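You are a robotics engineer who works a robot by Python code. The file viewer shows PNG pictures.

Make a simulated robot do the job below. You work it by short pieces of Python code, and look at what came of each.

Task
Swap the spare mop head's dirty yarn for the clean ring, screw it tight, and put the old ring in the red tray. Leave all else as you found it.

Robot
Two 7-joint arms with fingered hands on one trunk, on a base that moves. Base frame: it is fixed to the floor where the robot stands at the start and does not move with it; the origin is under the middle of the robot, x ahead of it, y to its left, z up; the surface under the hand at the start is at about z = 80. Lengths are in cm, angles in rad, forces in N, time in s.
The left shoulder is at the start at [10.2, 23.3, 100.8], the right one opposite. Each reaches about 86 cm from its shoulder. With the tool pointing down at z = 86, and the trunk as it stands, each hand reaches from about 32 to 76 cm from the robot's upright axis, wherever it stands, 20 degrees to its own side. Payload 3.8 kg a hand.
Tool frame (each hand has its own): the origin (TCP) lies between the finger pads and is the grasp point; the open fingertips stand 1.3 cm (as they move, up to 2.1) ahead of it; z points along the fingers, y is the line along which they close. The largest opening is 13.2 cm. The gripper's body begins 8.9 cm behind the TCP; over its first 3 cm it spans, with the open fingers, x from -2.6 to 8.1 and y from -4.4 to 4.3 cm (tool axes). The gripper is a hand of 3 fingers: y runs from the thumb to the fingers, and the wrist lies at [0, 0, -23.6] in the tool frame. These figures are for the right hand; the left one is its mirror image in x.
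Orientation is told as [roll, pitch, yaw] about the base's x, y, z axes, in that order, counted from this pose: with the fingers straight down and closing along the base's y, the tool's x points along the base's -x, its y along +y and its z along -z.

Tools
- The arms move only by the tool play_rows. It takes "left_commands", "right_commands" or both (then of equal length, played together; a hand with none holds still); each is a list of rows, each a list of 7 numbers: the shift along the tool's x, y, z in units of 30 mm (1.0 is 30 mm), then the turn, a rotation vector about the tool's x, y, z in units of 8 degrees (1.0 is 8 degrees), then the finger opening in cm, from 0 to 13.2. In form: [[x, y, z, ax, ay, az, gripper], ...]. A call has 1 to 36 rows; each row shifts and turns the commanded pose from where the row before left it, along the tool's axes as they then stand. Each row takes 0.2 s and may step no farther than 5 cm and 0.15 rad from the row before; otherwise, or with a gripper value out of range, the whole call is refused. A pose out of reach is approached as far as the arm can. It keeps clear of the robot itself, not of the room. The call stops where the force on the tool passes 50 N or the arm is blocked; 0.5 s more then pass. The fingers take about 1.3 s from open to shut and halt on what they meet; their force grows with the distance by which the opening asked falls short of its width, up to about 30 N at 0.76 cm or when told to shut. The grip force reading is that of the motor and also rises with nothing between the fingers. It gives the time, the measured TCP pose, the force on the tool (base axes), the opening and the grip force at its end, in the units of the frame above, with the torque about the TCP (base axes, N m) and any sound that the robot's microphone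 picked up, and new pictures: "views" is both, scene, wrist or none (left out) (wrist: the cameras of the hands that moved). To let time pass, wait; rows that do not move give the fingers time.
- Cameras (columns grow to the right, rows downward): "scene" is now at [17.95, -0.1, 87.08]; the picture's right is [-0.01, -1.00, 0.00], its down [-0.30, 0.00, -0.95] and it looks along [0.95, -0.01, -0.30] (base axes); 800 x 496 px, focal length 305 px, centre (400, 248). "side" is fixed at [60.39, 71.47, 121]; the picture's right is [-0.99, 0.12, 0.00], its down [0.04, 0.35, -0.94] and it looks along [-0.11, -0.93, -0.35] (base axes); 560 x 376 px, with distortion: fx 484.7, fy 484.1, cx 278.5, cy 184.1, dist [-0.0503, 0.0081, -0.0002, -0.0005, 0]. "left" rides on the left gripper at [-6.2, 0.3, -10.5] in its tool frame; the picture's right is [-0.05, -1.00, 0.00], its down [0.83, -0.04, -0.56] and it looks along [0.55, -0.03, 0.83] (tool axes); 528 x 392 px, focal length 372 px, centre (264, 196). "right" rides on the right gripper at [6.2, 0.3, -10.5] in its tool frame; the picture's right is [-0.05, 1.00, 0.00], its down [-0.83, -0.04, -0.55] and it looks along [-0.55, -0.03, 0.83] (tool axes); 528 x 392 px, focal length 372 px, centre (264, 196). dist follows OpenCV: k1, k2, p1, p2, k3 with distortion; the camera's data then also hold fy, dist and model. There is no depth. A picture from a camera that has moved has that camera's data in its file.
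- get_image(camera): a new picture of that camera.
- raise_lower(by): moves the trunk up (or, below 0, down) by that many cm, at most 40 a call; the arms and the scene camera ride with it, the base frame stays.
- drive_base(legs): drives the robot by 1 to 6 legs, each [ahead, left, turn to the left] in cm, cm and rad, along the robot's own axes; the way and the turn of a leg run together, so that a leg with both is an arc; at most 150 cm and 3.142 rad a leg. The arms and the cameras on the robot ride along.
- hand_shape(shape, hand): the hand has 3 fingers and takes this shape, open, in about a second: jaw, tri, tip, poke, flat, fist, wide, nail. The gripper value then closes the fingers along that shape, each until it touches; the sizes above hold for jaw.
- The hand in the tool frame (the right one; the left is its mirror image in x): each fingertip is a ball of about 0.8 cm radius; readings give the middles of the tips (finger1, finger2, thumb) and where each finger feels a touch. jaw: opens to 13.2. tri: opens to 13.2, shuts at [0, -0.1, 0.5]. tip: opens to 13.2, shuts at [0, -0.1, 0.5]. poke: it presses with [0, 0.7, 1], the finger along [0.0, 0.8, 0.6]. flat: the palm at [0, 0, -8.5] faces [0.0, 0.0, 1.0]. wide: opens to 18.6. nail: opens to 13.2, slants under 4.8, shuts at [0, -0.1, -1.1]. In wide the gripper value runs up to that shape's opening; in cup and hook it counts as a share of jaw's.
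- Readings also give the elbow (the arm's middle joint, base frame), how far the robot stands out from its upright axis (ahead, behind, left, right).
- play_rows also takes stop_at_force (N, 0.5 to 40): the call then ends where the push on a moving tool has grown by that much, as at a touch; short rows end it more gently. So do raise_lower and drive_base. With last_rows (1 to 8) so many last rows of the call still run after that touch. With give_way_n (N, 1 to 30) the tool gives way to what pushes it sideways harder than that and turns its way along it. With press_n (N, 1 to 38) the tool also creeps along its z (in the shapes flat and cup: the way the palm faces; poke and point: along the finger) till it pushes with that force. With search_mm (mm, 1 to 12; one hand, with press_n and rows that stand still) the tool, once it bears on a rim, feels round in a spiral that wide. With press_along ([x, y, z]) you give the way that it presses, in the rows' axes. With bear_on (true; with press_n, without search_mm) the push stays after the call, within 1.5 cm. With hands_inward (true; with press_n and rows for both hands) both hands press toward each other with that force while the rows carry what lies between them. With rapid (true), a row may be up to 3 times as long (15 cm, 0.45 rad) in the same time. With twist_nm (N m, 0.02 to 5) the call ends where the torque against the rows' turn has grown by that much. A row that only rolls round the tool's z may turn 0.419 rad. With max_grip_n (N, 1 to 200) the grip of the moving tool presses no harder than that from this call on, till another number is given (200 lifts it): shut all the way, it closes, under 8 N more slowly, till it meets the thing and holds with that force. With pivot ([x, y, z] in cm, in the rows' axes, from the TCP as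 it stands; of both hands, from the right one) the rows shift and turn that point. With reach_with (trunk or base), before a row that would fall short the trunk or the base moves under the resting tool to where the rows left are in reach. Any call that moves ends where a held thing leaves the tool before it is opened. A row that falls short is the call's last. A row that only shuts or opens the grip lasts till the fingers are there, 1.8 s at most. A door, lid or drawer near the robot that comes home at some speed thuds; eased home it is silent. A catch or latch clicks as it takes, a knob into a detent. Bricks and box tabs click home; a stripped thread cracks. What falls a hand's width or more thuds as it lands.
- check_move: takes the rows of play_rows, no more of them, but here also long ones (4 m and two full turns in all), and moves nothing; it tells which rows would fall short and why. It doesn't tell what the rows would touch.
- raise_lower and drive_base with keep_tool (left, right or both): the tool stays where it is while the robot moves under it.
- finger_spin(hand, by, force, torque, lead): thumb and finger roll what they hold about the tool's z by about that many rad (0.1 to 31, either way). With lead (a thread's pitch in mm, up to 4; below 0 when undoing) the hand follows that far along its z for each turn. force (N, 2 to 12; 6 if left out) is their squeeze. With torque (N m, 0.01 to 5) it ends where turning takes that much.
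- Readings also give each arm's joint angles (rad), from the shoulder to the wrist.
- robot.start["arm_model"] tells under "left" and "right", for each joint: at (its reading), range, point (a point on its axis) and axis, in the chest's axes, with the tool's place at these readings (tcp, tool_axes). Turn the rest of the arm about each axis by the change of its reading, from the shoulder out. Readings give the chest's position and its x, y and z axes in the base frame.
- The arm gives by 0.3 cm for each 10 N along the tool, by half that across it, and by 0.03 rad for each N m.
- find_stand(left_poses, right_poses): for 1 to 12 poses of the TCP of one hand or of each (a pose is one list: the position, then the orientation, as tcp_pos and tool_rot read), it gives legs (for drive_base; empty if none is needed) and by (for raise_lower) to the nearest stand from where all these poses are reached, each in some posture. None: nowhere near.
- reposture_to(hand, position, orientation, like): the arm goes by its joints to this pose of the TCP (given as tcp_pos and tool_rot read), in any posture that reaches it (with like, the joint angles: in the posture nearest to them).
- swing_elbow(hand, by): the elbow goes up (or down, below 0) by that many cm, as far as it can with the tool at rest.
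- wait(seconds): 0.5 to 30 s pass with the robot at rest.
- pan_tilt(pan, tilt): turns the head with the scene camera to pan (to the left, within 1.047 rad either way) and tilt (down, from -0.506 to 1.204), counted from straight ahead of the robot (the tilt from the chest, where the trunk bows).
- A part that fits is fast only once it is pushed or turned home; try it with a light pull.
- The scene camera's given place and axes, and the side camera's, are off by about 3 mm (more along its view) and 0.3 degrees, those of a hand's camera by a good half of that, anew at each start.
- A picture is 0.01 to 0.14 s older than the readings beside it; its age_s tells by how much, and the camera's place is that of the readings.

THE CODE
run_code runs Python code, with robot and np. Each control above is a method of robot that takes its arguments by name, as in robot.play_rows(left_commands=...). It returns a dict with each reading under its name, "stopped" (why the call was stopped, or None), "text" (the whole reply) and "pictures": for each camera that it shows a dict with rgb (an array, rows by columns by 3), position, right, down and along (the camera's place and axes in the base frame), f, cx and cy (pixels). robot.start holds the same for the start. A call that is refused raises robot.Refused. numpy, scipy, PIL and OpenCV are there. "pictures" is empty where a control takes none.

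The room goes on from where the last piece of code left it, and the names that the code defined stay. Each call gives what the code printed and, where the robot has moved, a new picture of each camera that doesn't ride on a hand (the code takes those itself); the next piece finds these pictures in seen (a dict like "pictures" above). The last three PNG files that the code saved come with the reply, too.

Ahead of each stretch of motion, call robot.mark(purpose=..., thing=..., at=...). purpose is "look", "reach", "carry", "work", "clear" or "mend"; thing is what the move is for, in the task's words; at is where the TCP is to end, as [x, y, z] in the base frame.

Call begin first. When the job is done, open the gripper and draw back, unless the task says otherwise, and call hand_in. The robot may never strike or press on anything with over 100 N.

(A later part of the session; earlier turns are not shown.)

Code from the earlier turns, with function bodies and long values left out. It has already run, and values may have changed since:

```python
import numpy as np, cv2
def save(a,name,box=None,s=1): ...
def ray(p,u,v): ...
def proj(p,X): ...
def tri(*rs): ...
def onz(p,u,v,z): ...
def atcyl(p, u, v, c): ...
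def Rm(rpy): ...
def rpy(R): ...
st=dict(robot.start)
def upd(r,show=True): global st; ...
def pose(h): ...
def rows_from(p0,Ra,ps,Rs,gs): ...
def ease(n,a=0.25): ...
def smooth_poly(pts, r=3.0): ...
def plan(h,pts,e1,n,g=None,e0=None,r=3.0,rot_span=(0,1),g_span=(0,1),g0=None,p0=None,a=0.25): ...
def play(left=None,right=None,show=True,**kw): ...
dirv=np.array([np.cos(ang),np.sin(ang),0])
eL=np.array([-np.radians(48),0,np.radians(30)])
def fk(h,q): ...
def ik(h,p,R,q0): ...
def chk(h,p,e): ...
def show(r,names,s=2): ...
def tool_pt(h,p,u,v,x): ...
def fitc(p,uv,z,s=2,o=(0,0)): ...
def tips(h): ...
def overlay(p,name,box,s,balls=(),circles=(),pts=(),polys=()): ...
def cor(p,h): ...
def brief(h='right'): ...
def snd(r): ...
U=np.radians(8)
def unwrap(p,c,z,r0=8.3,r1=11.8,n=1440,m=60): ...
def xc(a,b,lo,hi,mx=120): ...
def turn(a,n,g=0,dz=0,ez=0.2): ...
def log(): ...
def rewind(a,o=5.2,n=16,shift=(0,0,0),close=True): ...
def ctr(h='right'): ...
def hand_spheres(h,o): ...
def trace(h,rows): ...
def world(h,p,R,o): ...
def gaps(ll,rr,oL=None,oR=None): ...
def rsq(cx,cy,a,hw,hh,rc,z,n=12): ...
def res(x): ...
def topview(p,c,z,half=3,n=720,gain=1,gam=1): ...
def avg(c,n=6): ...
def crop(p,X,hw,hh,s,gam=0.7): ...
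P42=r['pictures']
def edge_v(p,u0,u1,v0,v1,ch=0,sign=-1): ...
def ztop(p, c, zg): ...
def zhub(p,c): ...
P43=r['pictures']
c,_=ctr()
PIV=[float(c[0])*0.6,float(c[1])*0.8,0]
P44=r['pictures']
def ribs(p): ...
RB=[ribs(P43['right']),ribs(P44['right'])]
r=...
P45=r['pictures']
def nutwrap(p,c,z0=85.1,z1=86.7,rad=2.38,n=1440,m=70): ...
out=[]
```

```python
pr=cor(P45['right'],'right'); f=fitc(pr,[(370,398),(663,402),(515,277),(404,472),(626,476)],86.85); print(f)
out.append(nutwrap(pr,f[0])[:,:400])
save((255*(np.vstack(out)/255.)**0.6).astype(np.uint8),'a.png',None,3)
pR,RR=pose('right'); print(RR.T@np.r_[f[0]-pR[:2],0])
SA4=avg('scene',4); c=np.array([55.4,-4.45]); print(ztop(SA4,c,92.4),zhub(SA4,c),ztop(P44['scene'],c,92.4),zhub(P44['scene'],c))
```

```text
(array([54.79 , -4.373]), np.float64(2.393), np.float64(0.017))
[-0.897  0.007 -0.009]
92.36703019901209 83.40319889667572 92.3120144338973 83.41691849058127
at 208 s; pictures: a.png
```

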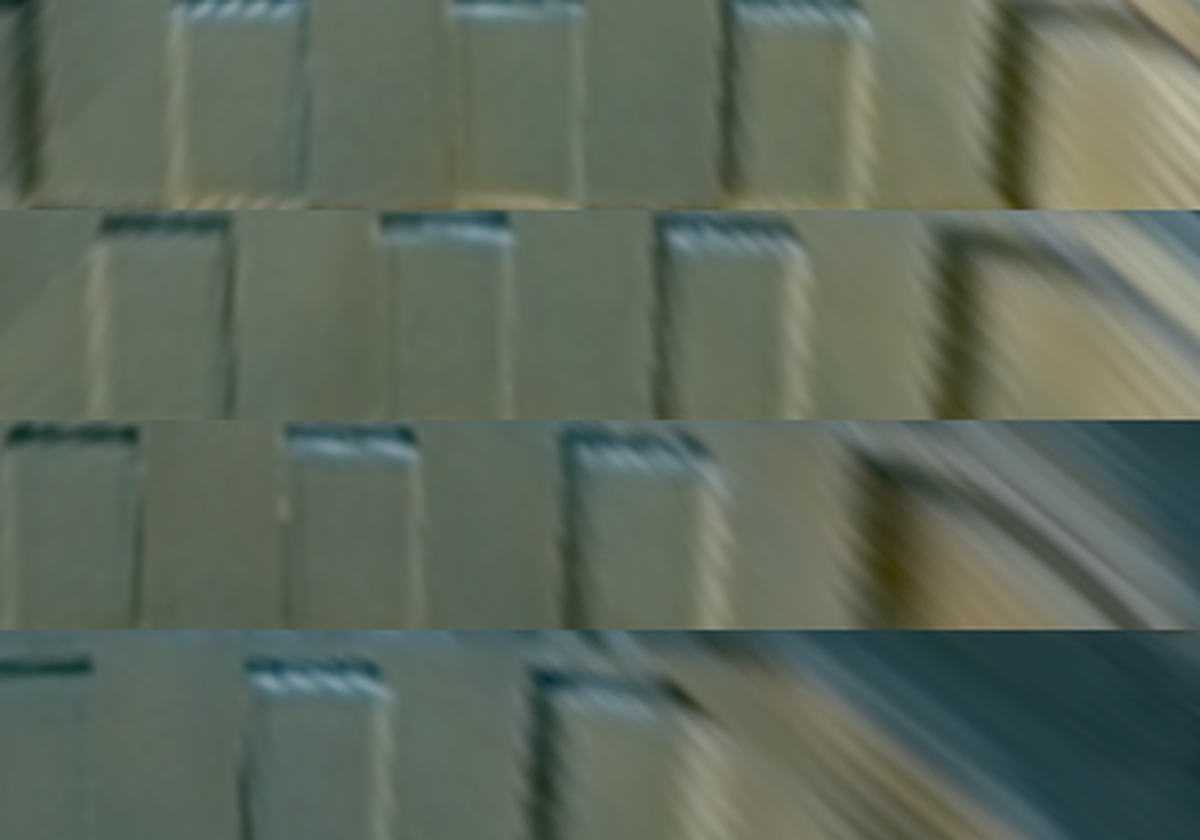

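```python
def ppress(n,rows=3):
    pL,RL=pose('left'); dn=RL.T@np.array([0,0,-1.])
    r=play([[0]*7]*rows,None,press_n=n,press_along=[float(x) for x in dn],bear_on=True,show=False); brief('left'); return r
def extra(r):
    known=('left_','right_','time','trunk','robot x','stands','chest','head pan','left joints','right joints')
    for l in r['text'].split('\n'):
        if not l.startswith(known): print('  >>',l)
robot.mark(purpose='work',thing="mop head's screw socket (screw tight)",at=[55.0,-4.35,86.45])
extra(ppress(2.5))
rows=rewind(2.2,o=5.6,n=8,shift=(-0.65,0.03,-0.15),close=False)
r=play(None,rows,show=False,views='both'); brief('right');brief('left');extra(r)
P46=r['pictures']
save(P46['right']['rgb'],'r.png',None,2); save(P46['scene']['rgb'],'a.png',(290,65,550,265),4)
```

```text
209.2 left pos [51.46, 3.36, 83.25] rot [-0.835, -0.004, 0.524] F [-1.1, 1.8, 4.9] M [-0.05, 0.04, -0.04] open 0.01 5.2 j7 0.408 stop: None
213.6 right pos [54.89, -4.37, 86.33] rot [0.004, -0.004, -0.754] F [-0.1, -0.6, -0.4] M [-0.01, -0.02, -0.04] open 5.64 0.0 j7 0.382 stop: None
213.6 left pos [51.31, 3.12, 83.31] rot [-0.835, -0.004, 0.526] F [0.5, -0.1, 2.6] M [0.0, 0.03, 0.02] open 0.01 4.7 j7 0.415 stop: None
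at 214 s; pictures: scene, side, r.png, a.png
```

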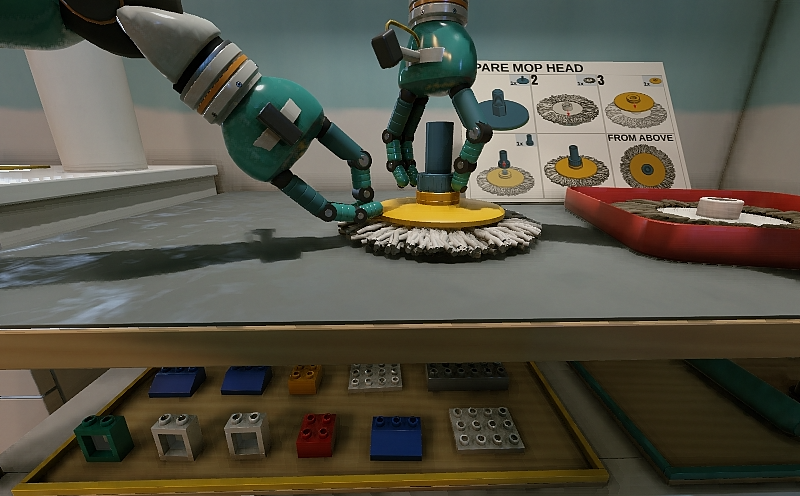

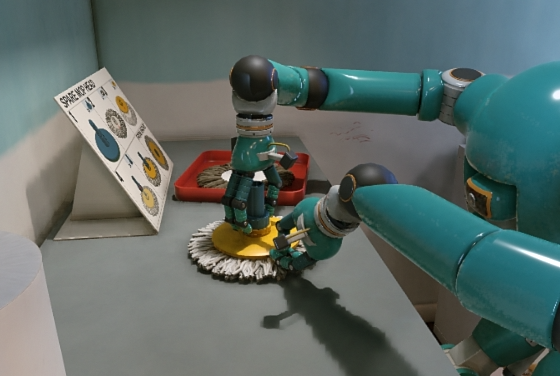

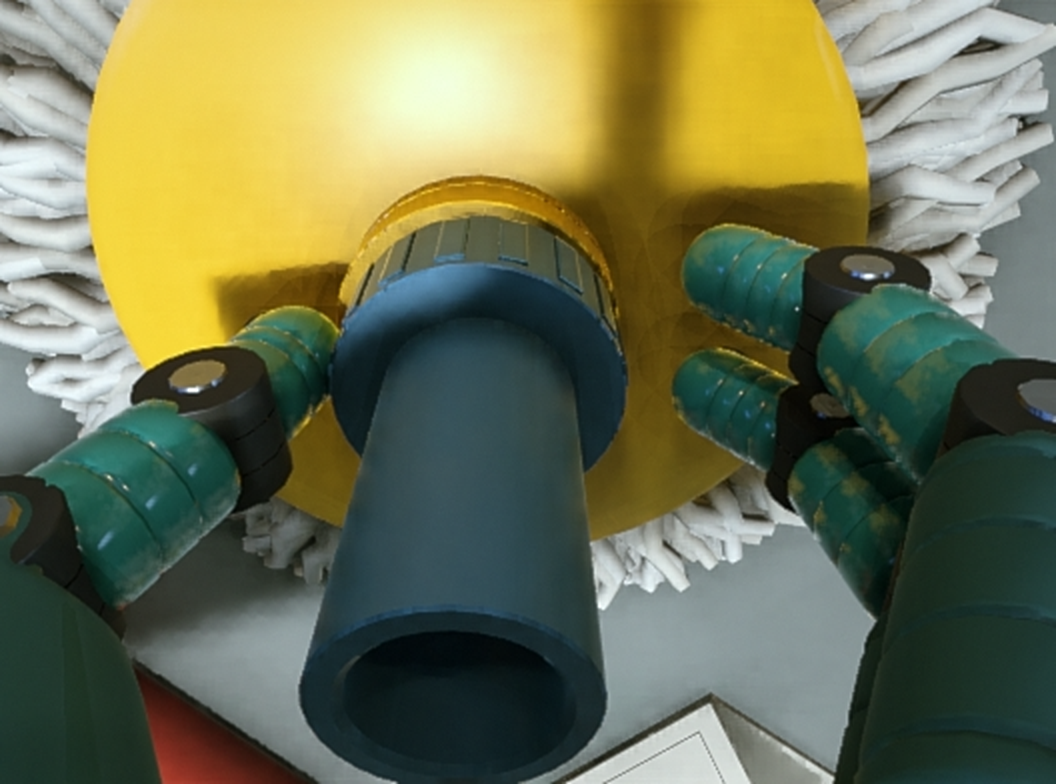

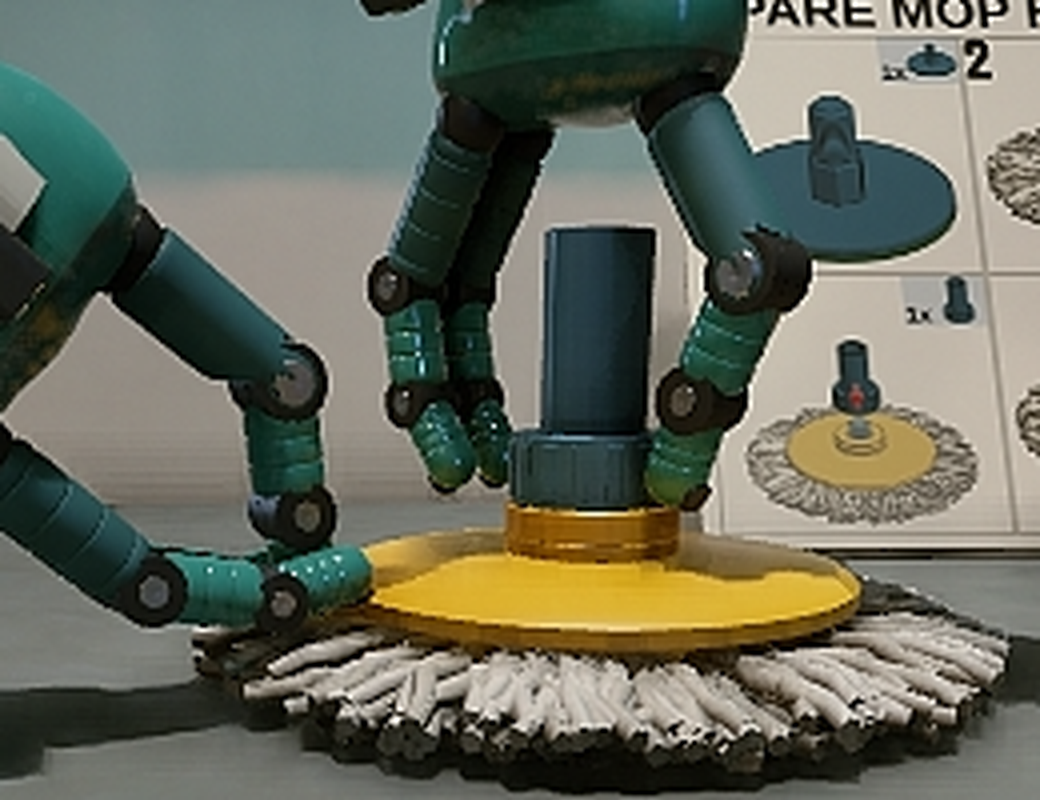

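```python
pr=cor(P46['right'],'right'); f=fitc(pr,[(331,382),(627,388),(480,262),(363,455),(587,470)],86.85); print(f)
pR,RR=pose('right'); o=RR.T@np.r_[f[0]-pR[:2],0]; print(o)
sh=np.array([o[0]+0.2-0.1,o[1]-0.05,-0.12]); print(sh)
C=f[0]
r=play(None,[[*(sh/6),0,0,0,5.6]]*2+[[0]*7]*2,show=False); brief('right'); print(ctr(),r.get('right_touch')); extra(r)
pL,RL=pose('left'); dn=RL.T@np.array([0,0,-1.]); print(np.linalg.norm(pL[:2]-C))
r=play([[0]*7]*4,None,press_n=10,press_along=[float(x) for x in dn],bear_on=True,show=False,views='scene'); brief('left');brief('right');extra(r)
P47={'scene':r['pictures']['scene'],'right':robot.get_image(camera='right')['pictures']['right']}
save(P47['right']['rgb'],'r.png',None,2); save(P47['scene']['rgb'],'a.png',(290,65,550,265),4)
```

```text
(array([54.791, -4.841]), np.float64(2.366), np.float64(0.014))
[-0.25  -0.411 -0.001]
[-0.15  -0.461 -0.12 ]
218.4 right pos [54.81, -4.66, 86.36] rot [0.004, -0.004, -0.755] F [0.8, 0.3, -1.4] M [0.03, -0.02, 0.06] open 3.98 29.8 j7 0.386 stop: None
(array([-0.128, -0.219]), np.float64(2.94518069439325)) [[0.87, 1.89, 0.51], [-0.97, 2.07, 0.52], [0.08, -2.51, 0.37]]
8.703058407981553
220.1 left pos [51.35, 3.33, 83.23] rot [-0.84, -0.006, 0.526] F [-1.3, 1.1, 8.8] M [-0.01, 0.04, 0.01] open 0.01 5.5 j7 0.414 stop: None
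220.1 right pos [54.8, -4.71, 86.4] rot [0.004, -0.005, -0.755] F [0.2, 1.6, 0.7] M [-0.08, 0.01, 0.0] open 3.96 20.6 j7 0.386 stop: None
at 220 s; pictures: scene, side, r.png, a.png
```

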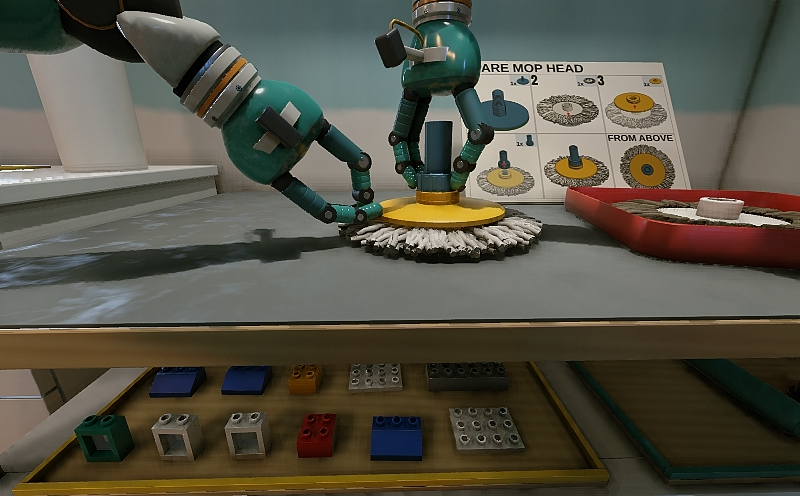

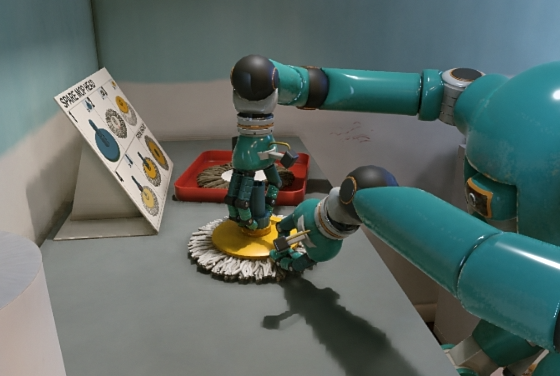

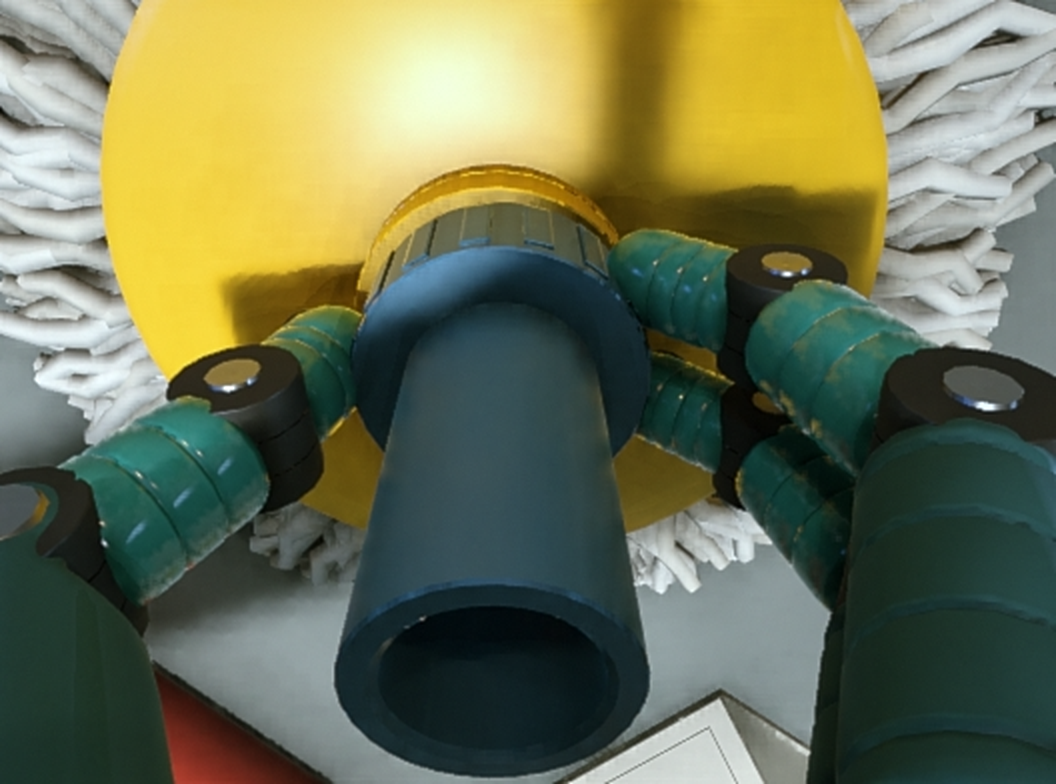

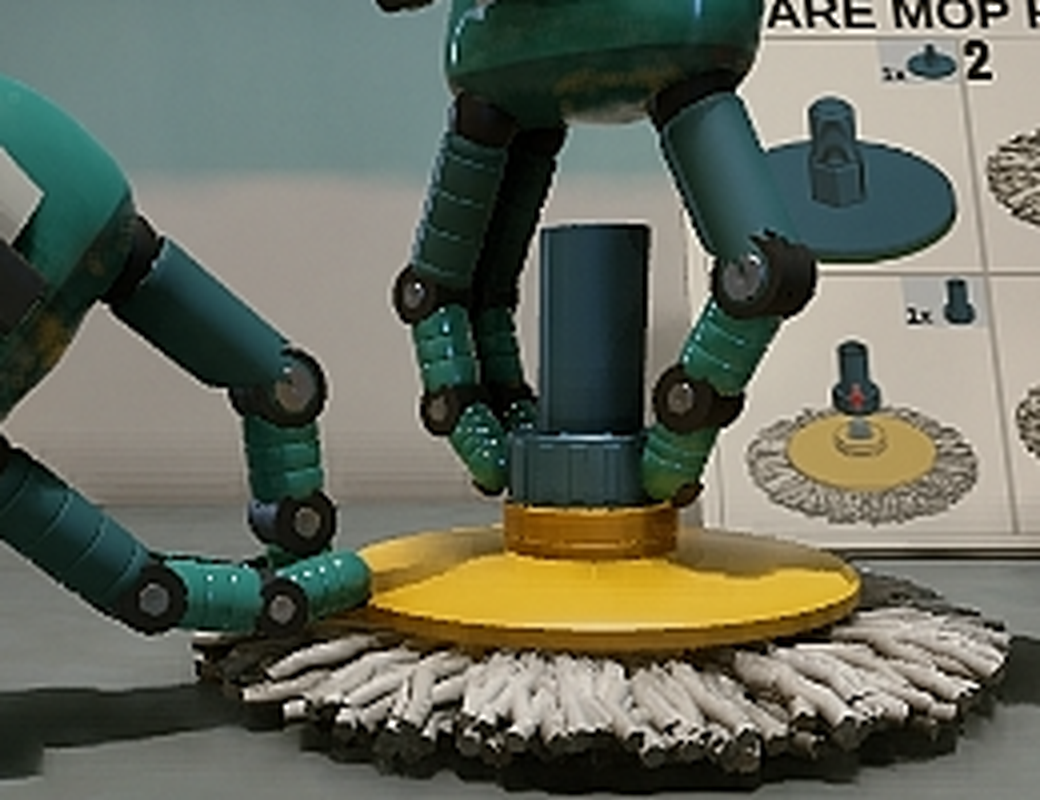

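```python
PIV=[-0.1,-0.2,0]; mx=0; SEQ=[P47]
for i in range(7):
    r=play(None,[[0,0,0,0,0,0.025/U,0]]*2,pivot=PIV,twist_nm=0.6,show=False,views='both')
    brief('right');brief('left');extra(r); print(ctr(),r.get('right_touch'))
    print('ring',xc(unwrap(P47['scene'],(55.0,-5.1),81.8),unwrap(r['pictures']['scene'],(55.0,-5.1),81.8),160,230))
    SEQ.append(r['pictures']); m=st['right_moment'][2]; mx=max(mx,m)
    if m>0.58 or r['stopped'] or m<mx-0.08: break
save((255*(np.vstack([q['right']['rgb'][92:140,185:325] for q in SEQ])/255.)**0.7).astype(np.uint8),'r.png',None,4); save(SEQ[-1]['scene']['rgb'],'a.png',(290,65,550,265),4)
```

```text
220.8 right pos [54.65, -4.74, 86.43] rot [0.005, -0.008, -0.795] F [-1.5, 0.8, 0.3] M [0.0, 0.0, 0.19] open 3.96 30.0 j7 0.426 stop: None
220.8 left pos [51.39, 3.34, 83.22] rot [-0.84, -0.006, 0.526] F [0.7, 1.6, 8.9] M [0.0, 0.01, -0.05] open 0.01 4.4 j7 0.412 stop: None
(array([-0.128, -0.219]), np.float64(2.94518069439325)) [[0.81, 2.07, 0.5], [-0.91, 2.08, 0.55], [0.08, -2.47, 0.22]]
ring (-0.5, 0.91)
221.7 right pos [54.64, -4.74, 86.43] rot [0.0, -0.009, -0.848] F [-2.7, 1.0, 0.3] M [-0.02, -0.02, 0.18] open 3.97 29.9 j7 0.48 stop: None
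221.7 left pos [51.42, 3.23, 83.26] rot [-0.84, -0.008, 0.526] F [1.3, 1.7, 8.7] M [0.01, 0.04, -0.03] open 0.01 4.8 j7 0.41 stop: None
(array([-0.128, -0.219]), np.float64(2.94518069439325)) [[0.9, 1.93, 0.47], [-0.87, 2.0, 0.48], [0.07, -2.45, 0.29]]
ring (-0.5, 0.88)
222.3 right pos [54.61, -4.73, 86.47] rot [0.0, -0.009, -0.891] F [-3.1, 1.2, 0.1] M [-0.02, 0.0, 0.23] open 3.97 30.1 j7 0.525 stop: None
222.3 left pos [51.45, 3.25, 83.24] rot [-0.84, -0.008, 0.526] F [0.8, 0.3, 9.3] M [-0.03, 0.02, -0.03] open 0.01 4.8 j7 0.41 stop: None
(array([-0.223, -0.24 ]), np.float64(2.931066123236387)) [[0.92, 1.89, 0.5], [-0.93, 1.98, 0.55], [0.09, -2.47, 0.26]]
ring (-0.75, 0.7)
223.1 right pos [54.61, -4.68, 86.66] rot [0.004, -0.003, -0.941] F [-2.2, 0.2, 2.4] M [0.0, 0.0, 0.23] open 4.29 0.1 j7 0.574 stop: None
223.1 left pos [51.49, 3.39, 83.16] rot [-0.838, -0.01, 0.527] F [1.2, 2.0, 9.4] M [-0.01, 0.03, -0.04] open 0.01 4.7 j7 0.41 stop: None
(array([-0.106, -0.347]), np.float64(3.153968612904109)) None
ring (-1.75, 0.66)
224.0 right pos [54.82, -4.5, 86.59] rot [0.005, 0.002, -0.997] F [1.0, 3.1, 2.9] M [0.01, 0.0, 0.05] open 4.0 0.0 j7 0.62 stop: None
224.0 left pos [51.52, 3.36, 83.17] rot [-0.838, -0.009, 0.527] F [1.6, 0.8, 10.8] M [0.01, 0.02, -0.04] open 0.01 4.9 j7 0.41 stop: None
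(array([-0.236, -0.911]), np.float64(3.246748977374251)) None
ring (-3.0, 0.33)
at 224 s; pictures: scene, side, r.png, a.png
```

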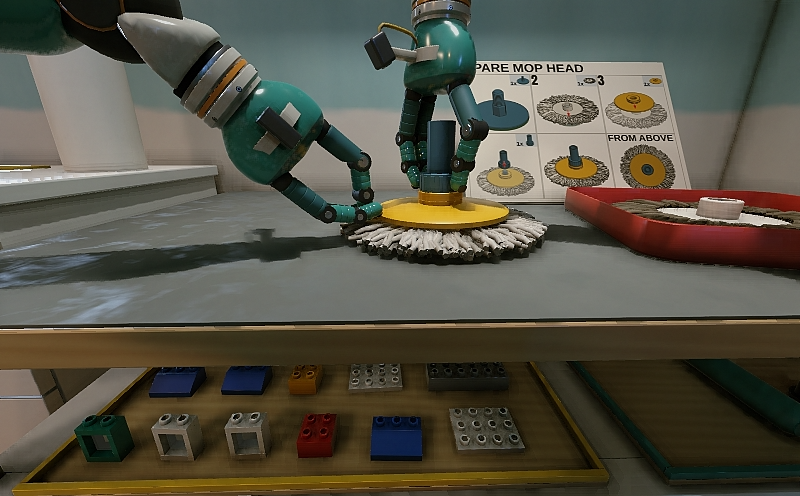

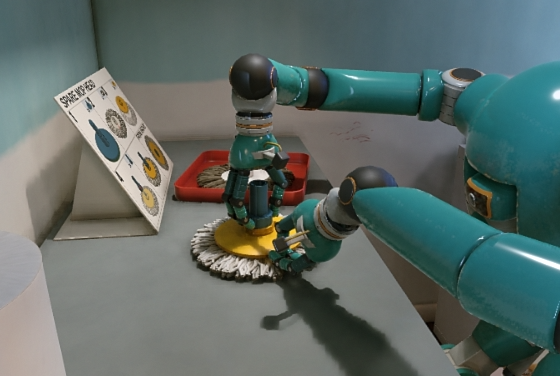

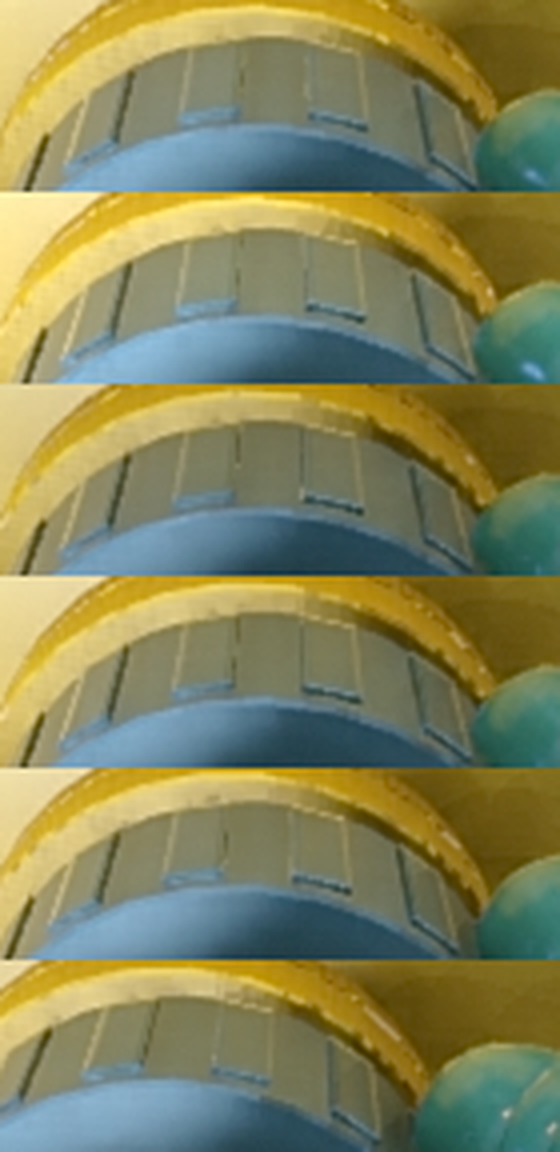

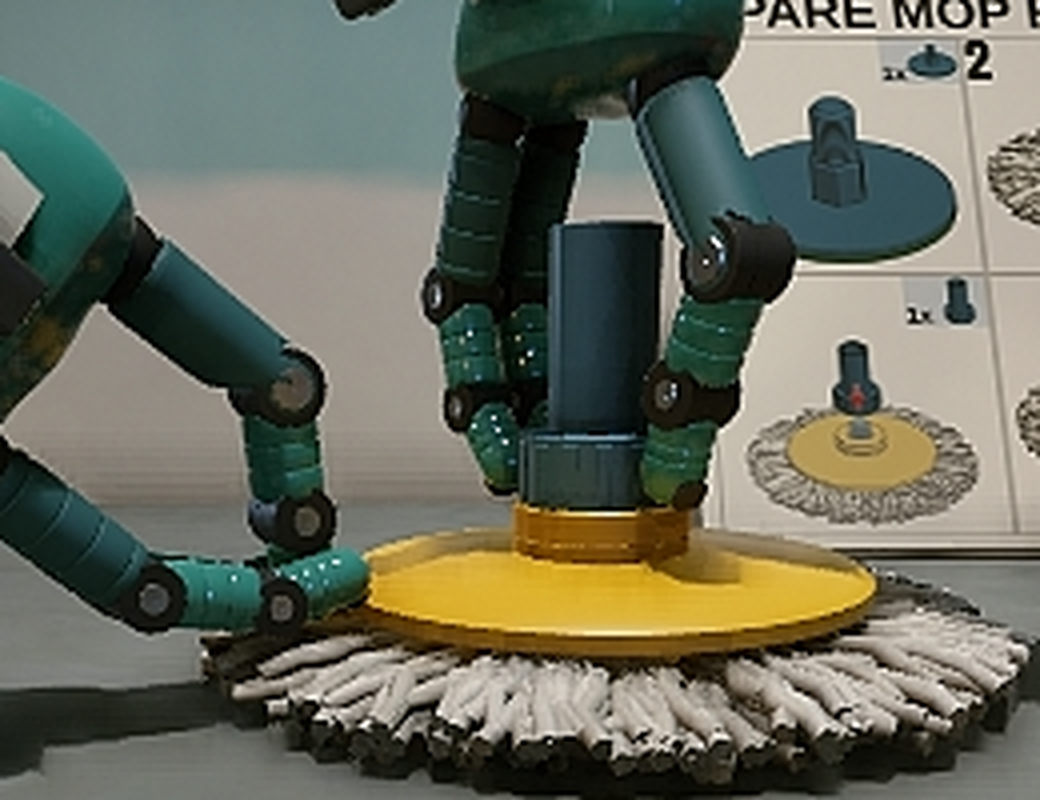

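```python
print(r['text'])
PP={c:robot.get_image(camera=c)['pictures'][c] for c in('left','right','side')}
save(PP['left']['rgb'],'l.png',None,2);save(PP['right']['rgb'],'r.png',None,2);save(PP['side']['rgb'],'a.png',(175,150,345,300),6)
```

```text
time: 224.0
left_tcp_pos: [51.52, 3.36, 83.17]
left_tool_rot: [-0.838, -0.009, 0.527]
left_force: [1.6, 0.8, 10.8]
left_still pressing with: 10
left_moment: [0.01, 0.02, -0.04]
left_opening: 0.01
left_grasp_force: 4.9
left_shape: jaw
left_fingertips: [[-1.2, -0.43, 0.25], [1.11, -0.63, 0.27], [-0.02, 0.16, 0.29]]
left_touch: [-, [1.14, 1.71, -0.35], [0.01, 0.6, 0.69]]
left_joint angles: [1.618, 1.248, -1.07, 2.199, -1.977, 0.766, 0.41]
left_elbow: [32.45, 46.6, 99.44]
right_tcp_pos: [54.82, -4.5, 86.59]
right_tool_rot: [0.005, 0.002, -0.997]
right_force: [1.0, 3.1, 2.9]
right_moment: [0.01, 0.0, 0.05]
right_opening: 4.0
right_grasp_force: 0.0
right_shape: jaw
right_fingertips: [[1.16, 2.02, 0.72], [-1.26, 2.17, 0.52], [-0.01, -4.15, 0.37]]
right_joint angles: [2.021, 0.761, -1.08, 1.508, 1.573, -1.778, 0.62]
right_elbow: [41.3, -30.73, 104.13]
right joints allow a turn about the tool's z of: [2.269, -3.491]
trunk travel left (down, up): [-32.2, 16.0]
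robot x, y, heading: [-0.06, 0.3, -0.002]
stands out: [60.9, 28.4, 52.9, 37.5]
chest position: [5.03, -0.1, 102.26]
chest axes: [[0.8569, 0.0, -0.5155], [-0.0001, 1.0, -0.0002], [0.5155, 0.0002, 0.8569]]
head pan, tilt: [-0.01, 0.309]
at 224 s; pictures: l.png, r.png, a.png
```

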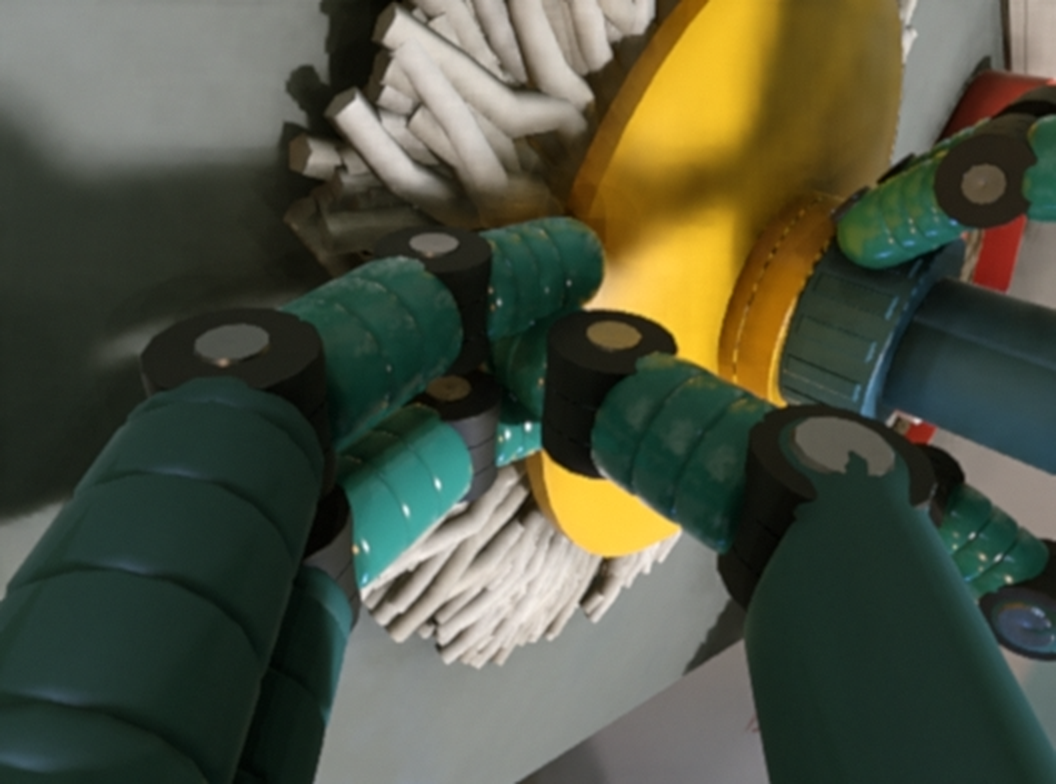

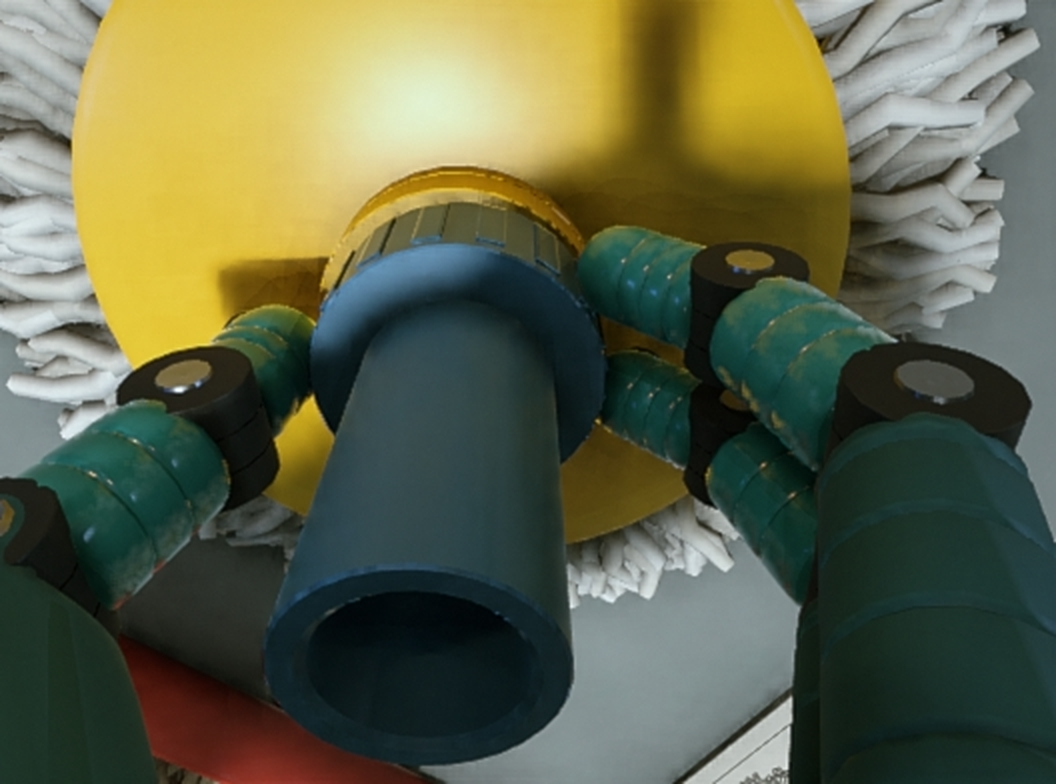

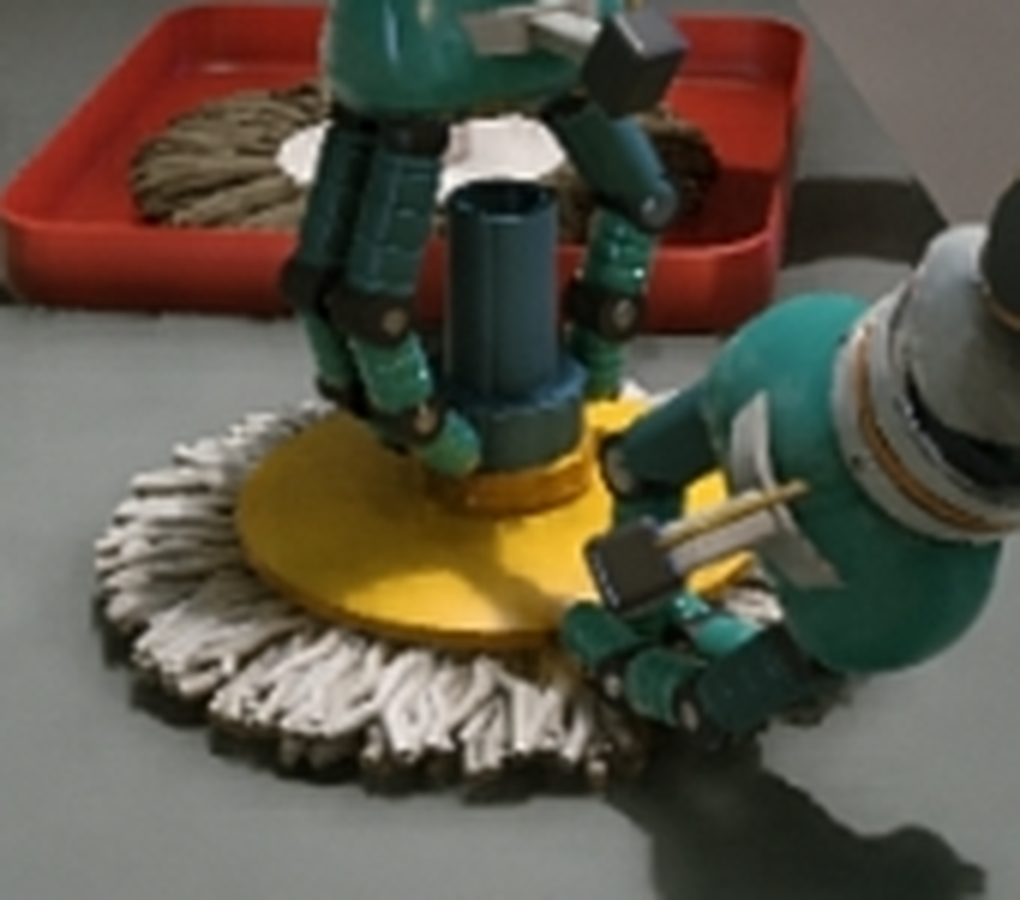

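```python
pr=cor(PP['right'],'right'); f=fitc(pr,[(310,358),(605,365),(457,243),(338,430),(565,458)],86.9); print(f)
pR,RR=pose('right'); o=RR.T@np.r_[f[0]-pR[:2],0]; print(o)
C=f[0]+(RR@np.array([0.1,0,0]))[:2]
pL,RL=pose('left'); print(np.linalg.norm(pL[:2]-C),np.degrees(np.arctan2(*(pL[:2]-C)[::-1])))
robot.mark(purpose='mend',thing="mop head's screw socket (new grip after a slip)",at=[float(C[0]),float(C[1]),86.6])
TL=np.r_[C+8.1*dirv[:2],84.3]
ll=plan('left',[pL+[0,0,1.3],TL+[0,0,0.2],TL],eL,6,g=0,r=0.7)
rr=[[0,0,0,0,0,0,5.8]]*2+plan('right',[np.r_[C,86.62]],[0,0,-0.75],4,g=5.8,g0=5.8)
print(gaps(ll,rr))
r=play(ll,rr,max_grip_n=200,show=False,views='both'); brief('left');brief('right');extra(r)
P48=r['pictures']
save(P48['right']['rgb'],'r.png',None,2); save(P48['scene']['rgb'],'a.png',(290,65,550,265),4)
```

```text
(array([54.203, -5.12 ]), np.float64(2.374), np.float64(0.03))
[-0.186 -0.855 -0.005]
8.798302473548574 107.38463971706751
(array([5.1, 4.5, 4.1, 4.1, 4.2, 4.4]), array([82.1, 82.7, 83.1, 83.1, 83.1, 83. ]))
226.7 left pos [49.86, 1.92, 83.64] rot [-0.837, 0.009, 0.528] F [1.0, -0.3, 0.0] M [0.01, -0.01, 0.02] open 0.01 13.9 j7 0.489 stop: None
226.7 right pos [54.17, -5.27, 86.62] rot [-0.003, 0.001, -0.753] F [0.7, -0.1, -1.1] M [0.01, 0.01, 0.01] open 5.71 0.1 j7 0.391 stop: None
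at 228 s; pictures: scene, side, r.png, a.png
```

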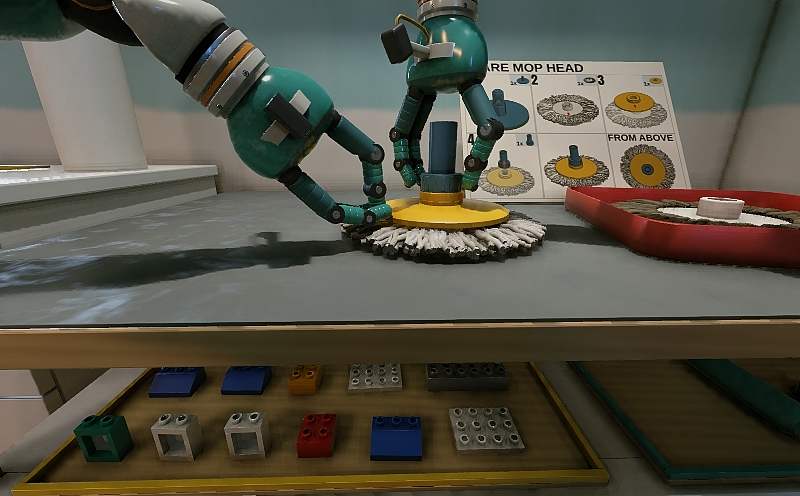

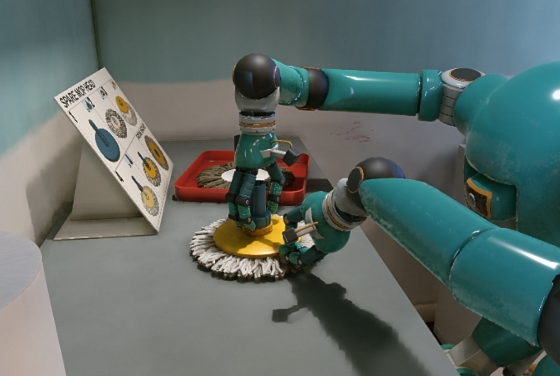

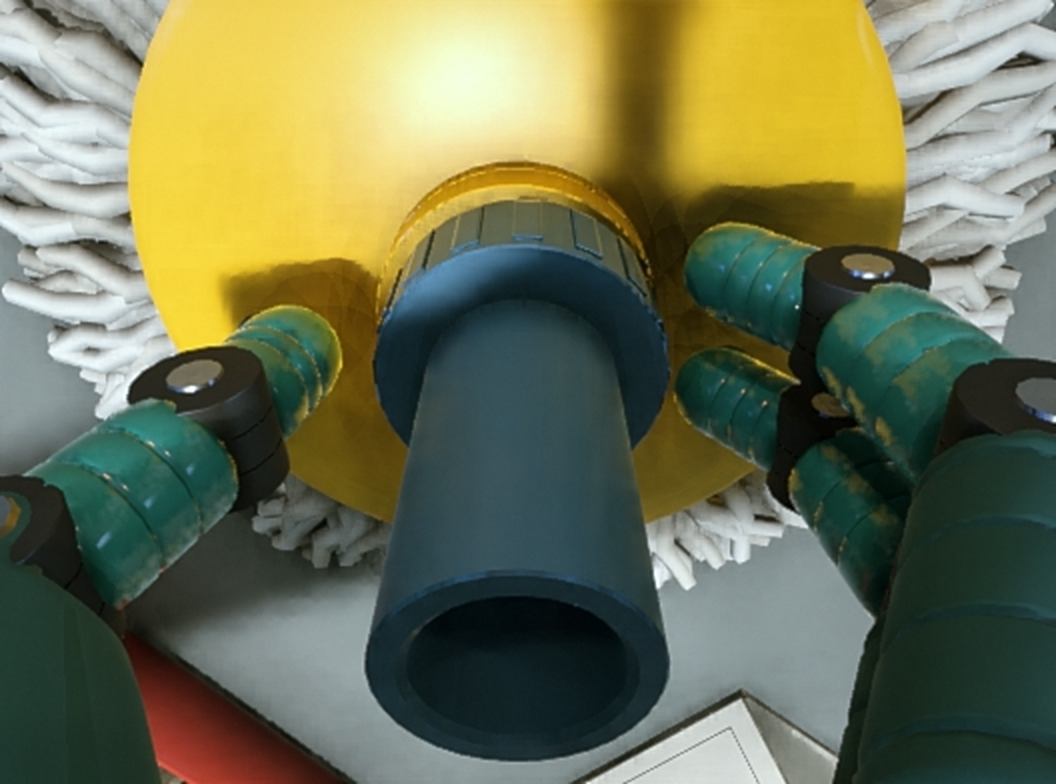

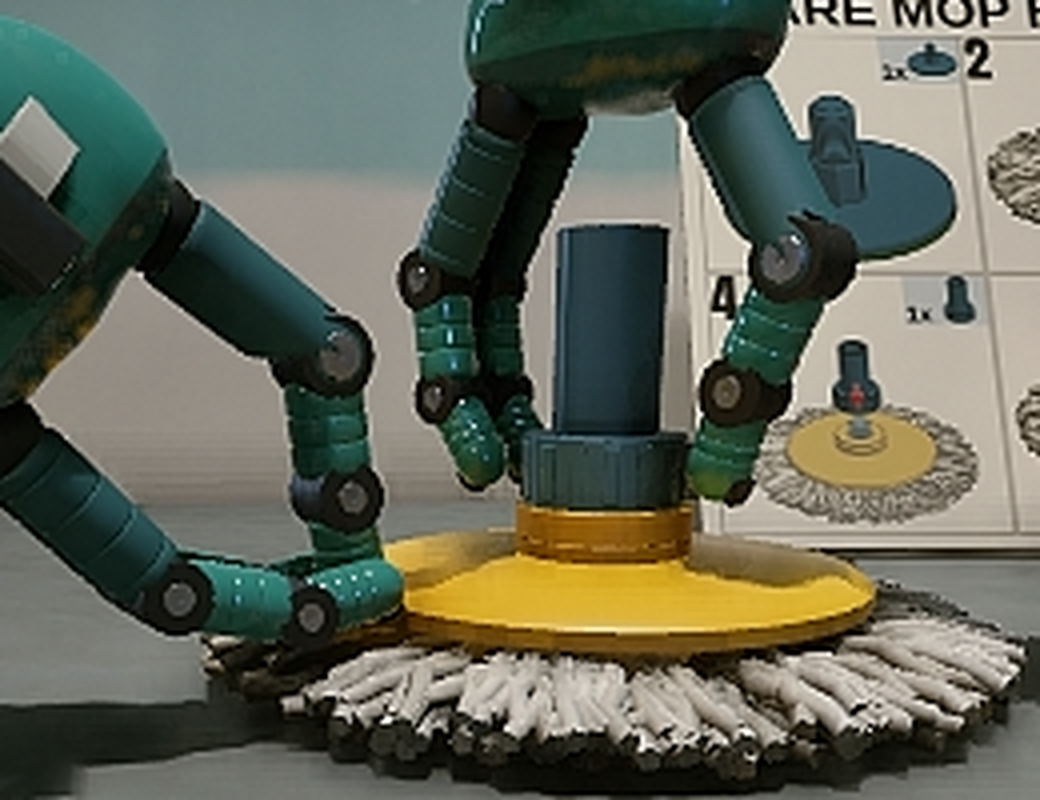

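```python
robot.mark(purpose='work',thing="mop head's screw socket (screw tight)",at=[54.17,-5.27,86.6])
r=play(None,[[0]*7]*2,show=False); brief('right'); print(ctr(),r.get('right_touch')); extra(r)
pL,RL=pose('left'); dn=RL.T@np.array([0,0,-1.])
r=play([[0]*7]*5,None,press_n=9,press_along=[float(x) for x in dn],bear_on=True,show=False,views='scene'); brief('left');brief('right');extra(r); print(r.get('left_touch'),r.get('right_touch'))
P49={'scene':r['pictures']['scene'],'right':robot.get_image(camera='right')['pictures']['right']}
c,_=ctr(); PIV=[float(c[0])*0.6,float(c[1])*0.8,0]
r=play(None,[[0,0,0,0,0,0.03/U,0]]*12,pivot=PIV,twist_nm=0.5,show=False,views='both')
brief('right');brief('left');extra(r); print(ctr(),r.get('right_touch'),r.get('left_touch'))
P50=r['pictures']
print('ring',xc(unwrap(P49['scene'],(54.4,-5.4),81.8),unwrap(P50['scene'],(54.4,-5.4),81.8),160,230))
save(np.vstack([q['right']['rgb'][70:250,150:370] for q in (P49,P50)]),'r.png',None,3); save(P50['scene']['rgb'],'a.png',(290,65,550,265),4)
```

```text
229.9 right pos [54.17, -5.24, 86.38] rot [-0.001, 0.001, -0.753] F [0.8, -0.2, 0.8] M [0.01, -0.06, 0.02] open 3.92 24.9 j7 0.396 stop: None
(array([-0.302,  0.1  ]), np.float64(2.9098132198999482)) [[0.96, 2.14, 0.48], [-1.07, 2.43, 0.53], [-0.16, -2.2, 0.29]]
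231.8 left pos [50.01, 1.79, 83.26] rot [-0.843, 0.004, 0.526] F [3.0, -1.7, 7.3] M [0.02, -0.03, 0.0] open 0.01 16.7 j7 0.49 stop: None
231.8 right pos [53.98, -5.08, 86.66] rot [-0.001, 0.0, -0.749] F [-3.1, 2.2, 3.2] M [0.03, -0.02, 0.06] open 3.71 30.2 j7 0.394 stop: None
None [[0.81, 2.02, 0.49], [-1.12, 2.32, 0.54], [-0.04, -2.19, 0.37]]
237.5 right pos [53.83, -5.17, 86.83] rot [-0.006, 0.0, -1.091] F [-6.4, -1.4, 3.5] M [0.02, -0.03, 0.59] open 3.73 29.9 j7 0.738 stop: None
237.5 left pos [50.16, 2.07, 83.41] rot [-0.842, -0.003, 0.529] F [4.1, 2.2, 10.9] M [0.0, -0.06, 0.02] open 0.01 4.8 j7 0.483 stop: None
(array([-0.662, -0.02 ]), np.float64(2.8596209514757307)) [[0.83, 1.9, 0.38], [-1.14, 2.34, 0.52], [0.01, -2.2, 0.42]] None
ring (-5.25, 0.6)
at 238 s; pictures: scene, side, r.png, a.png
```

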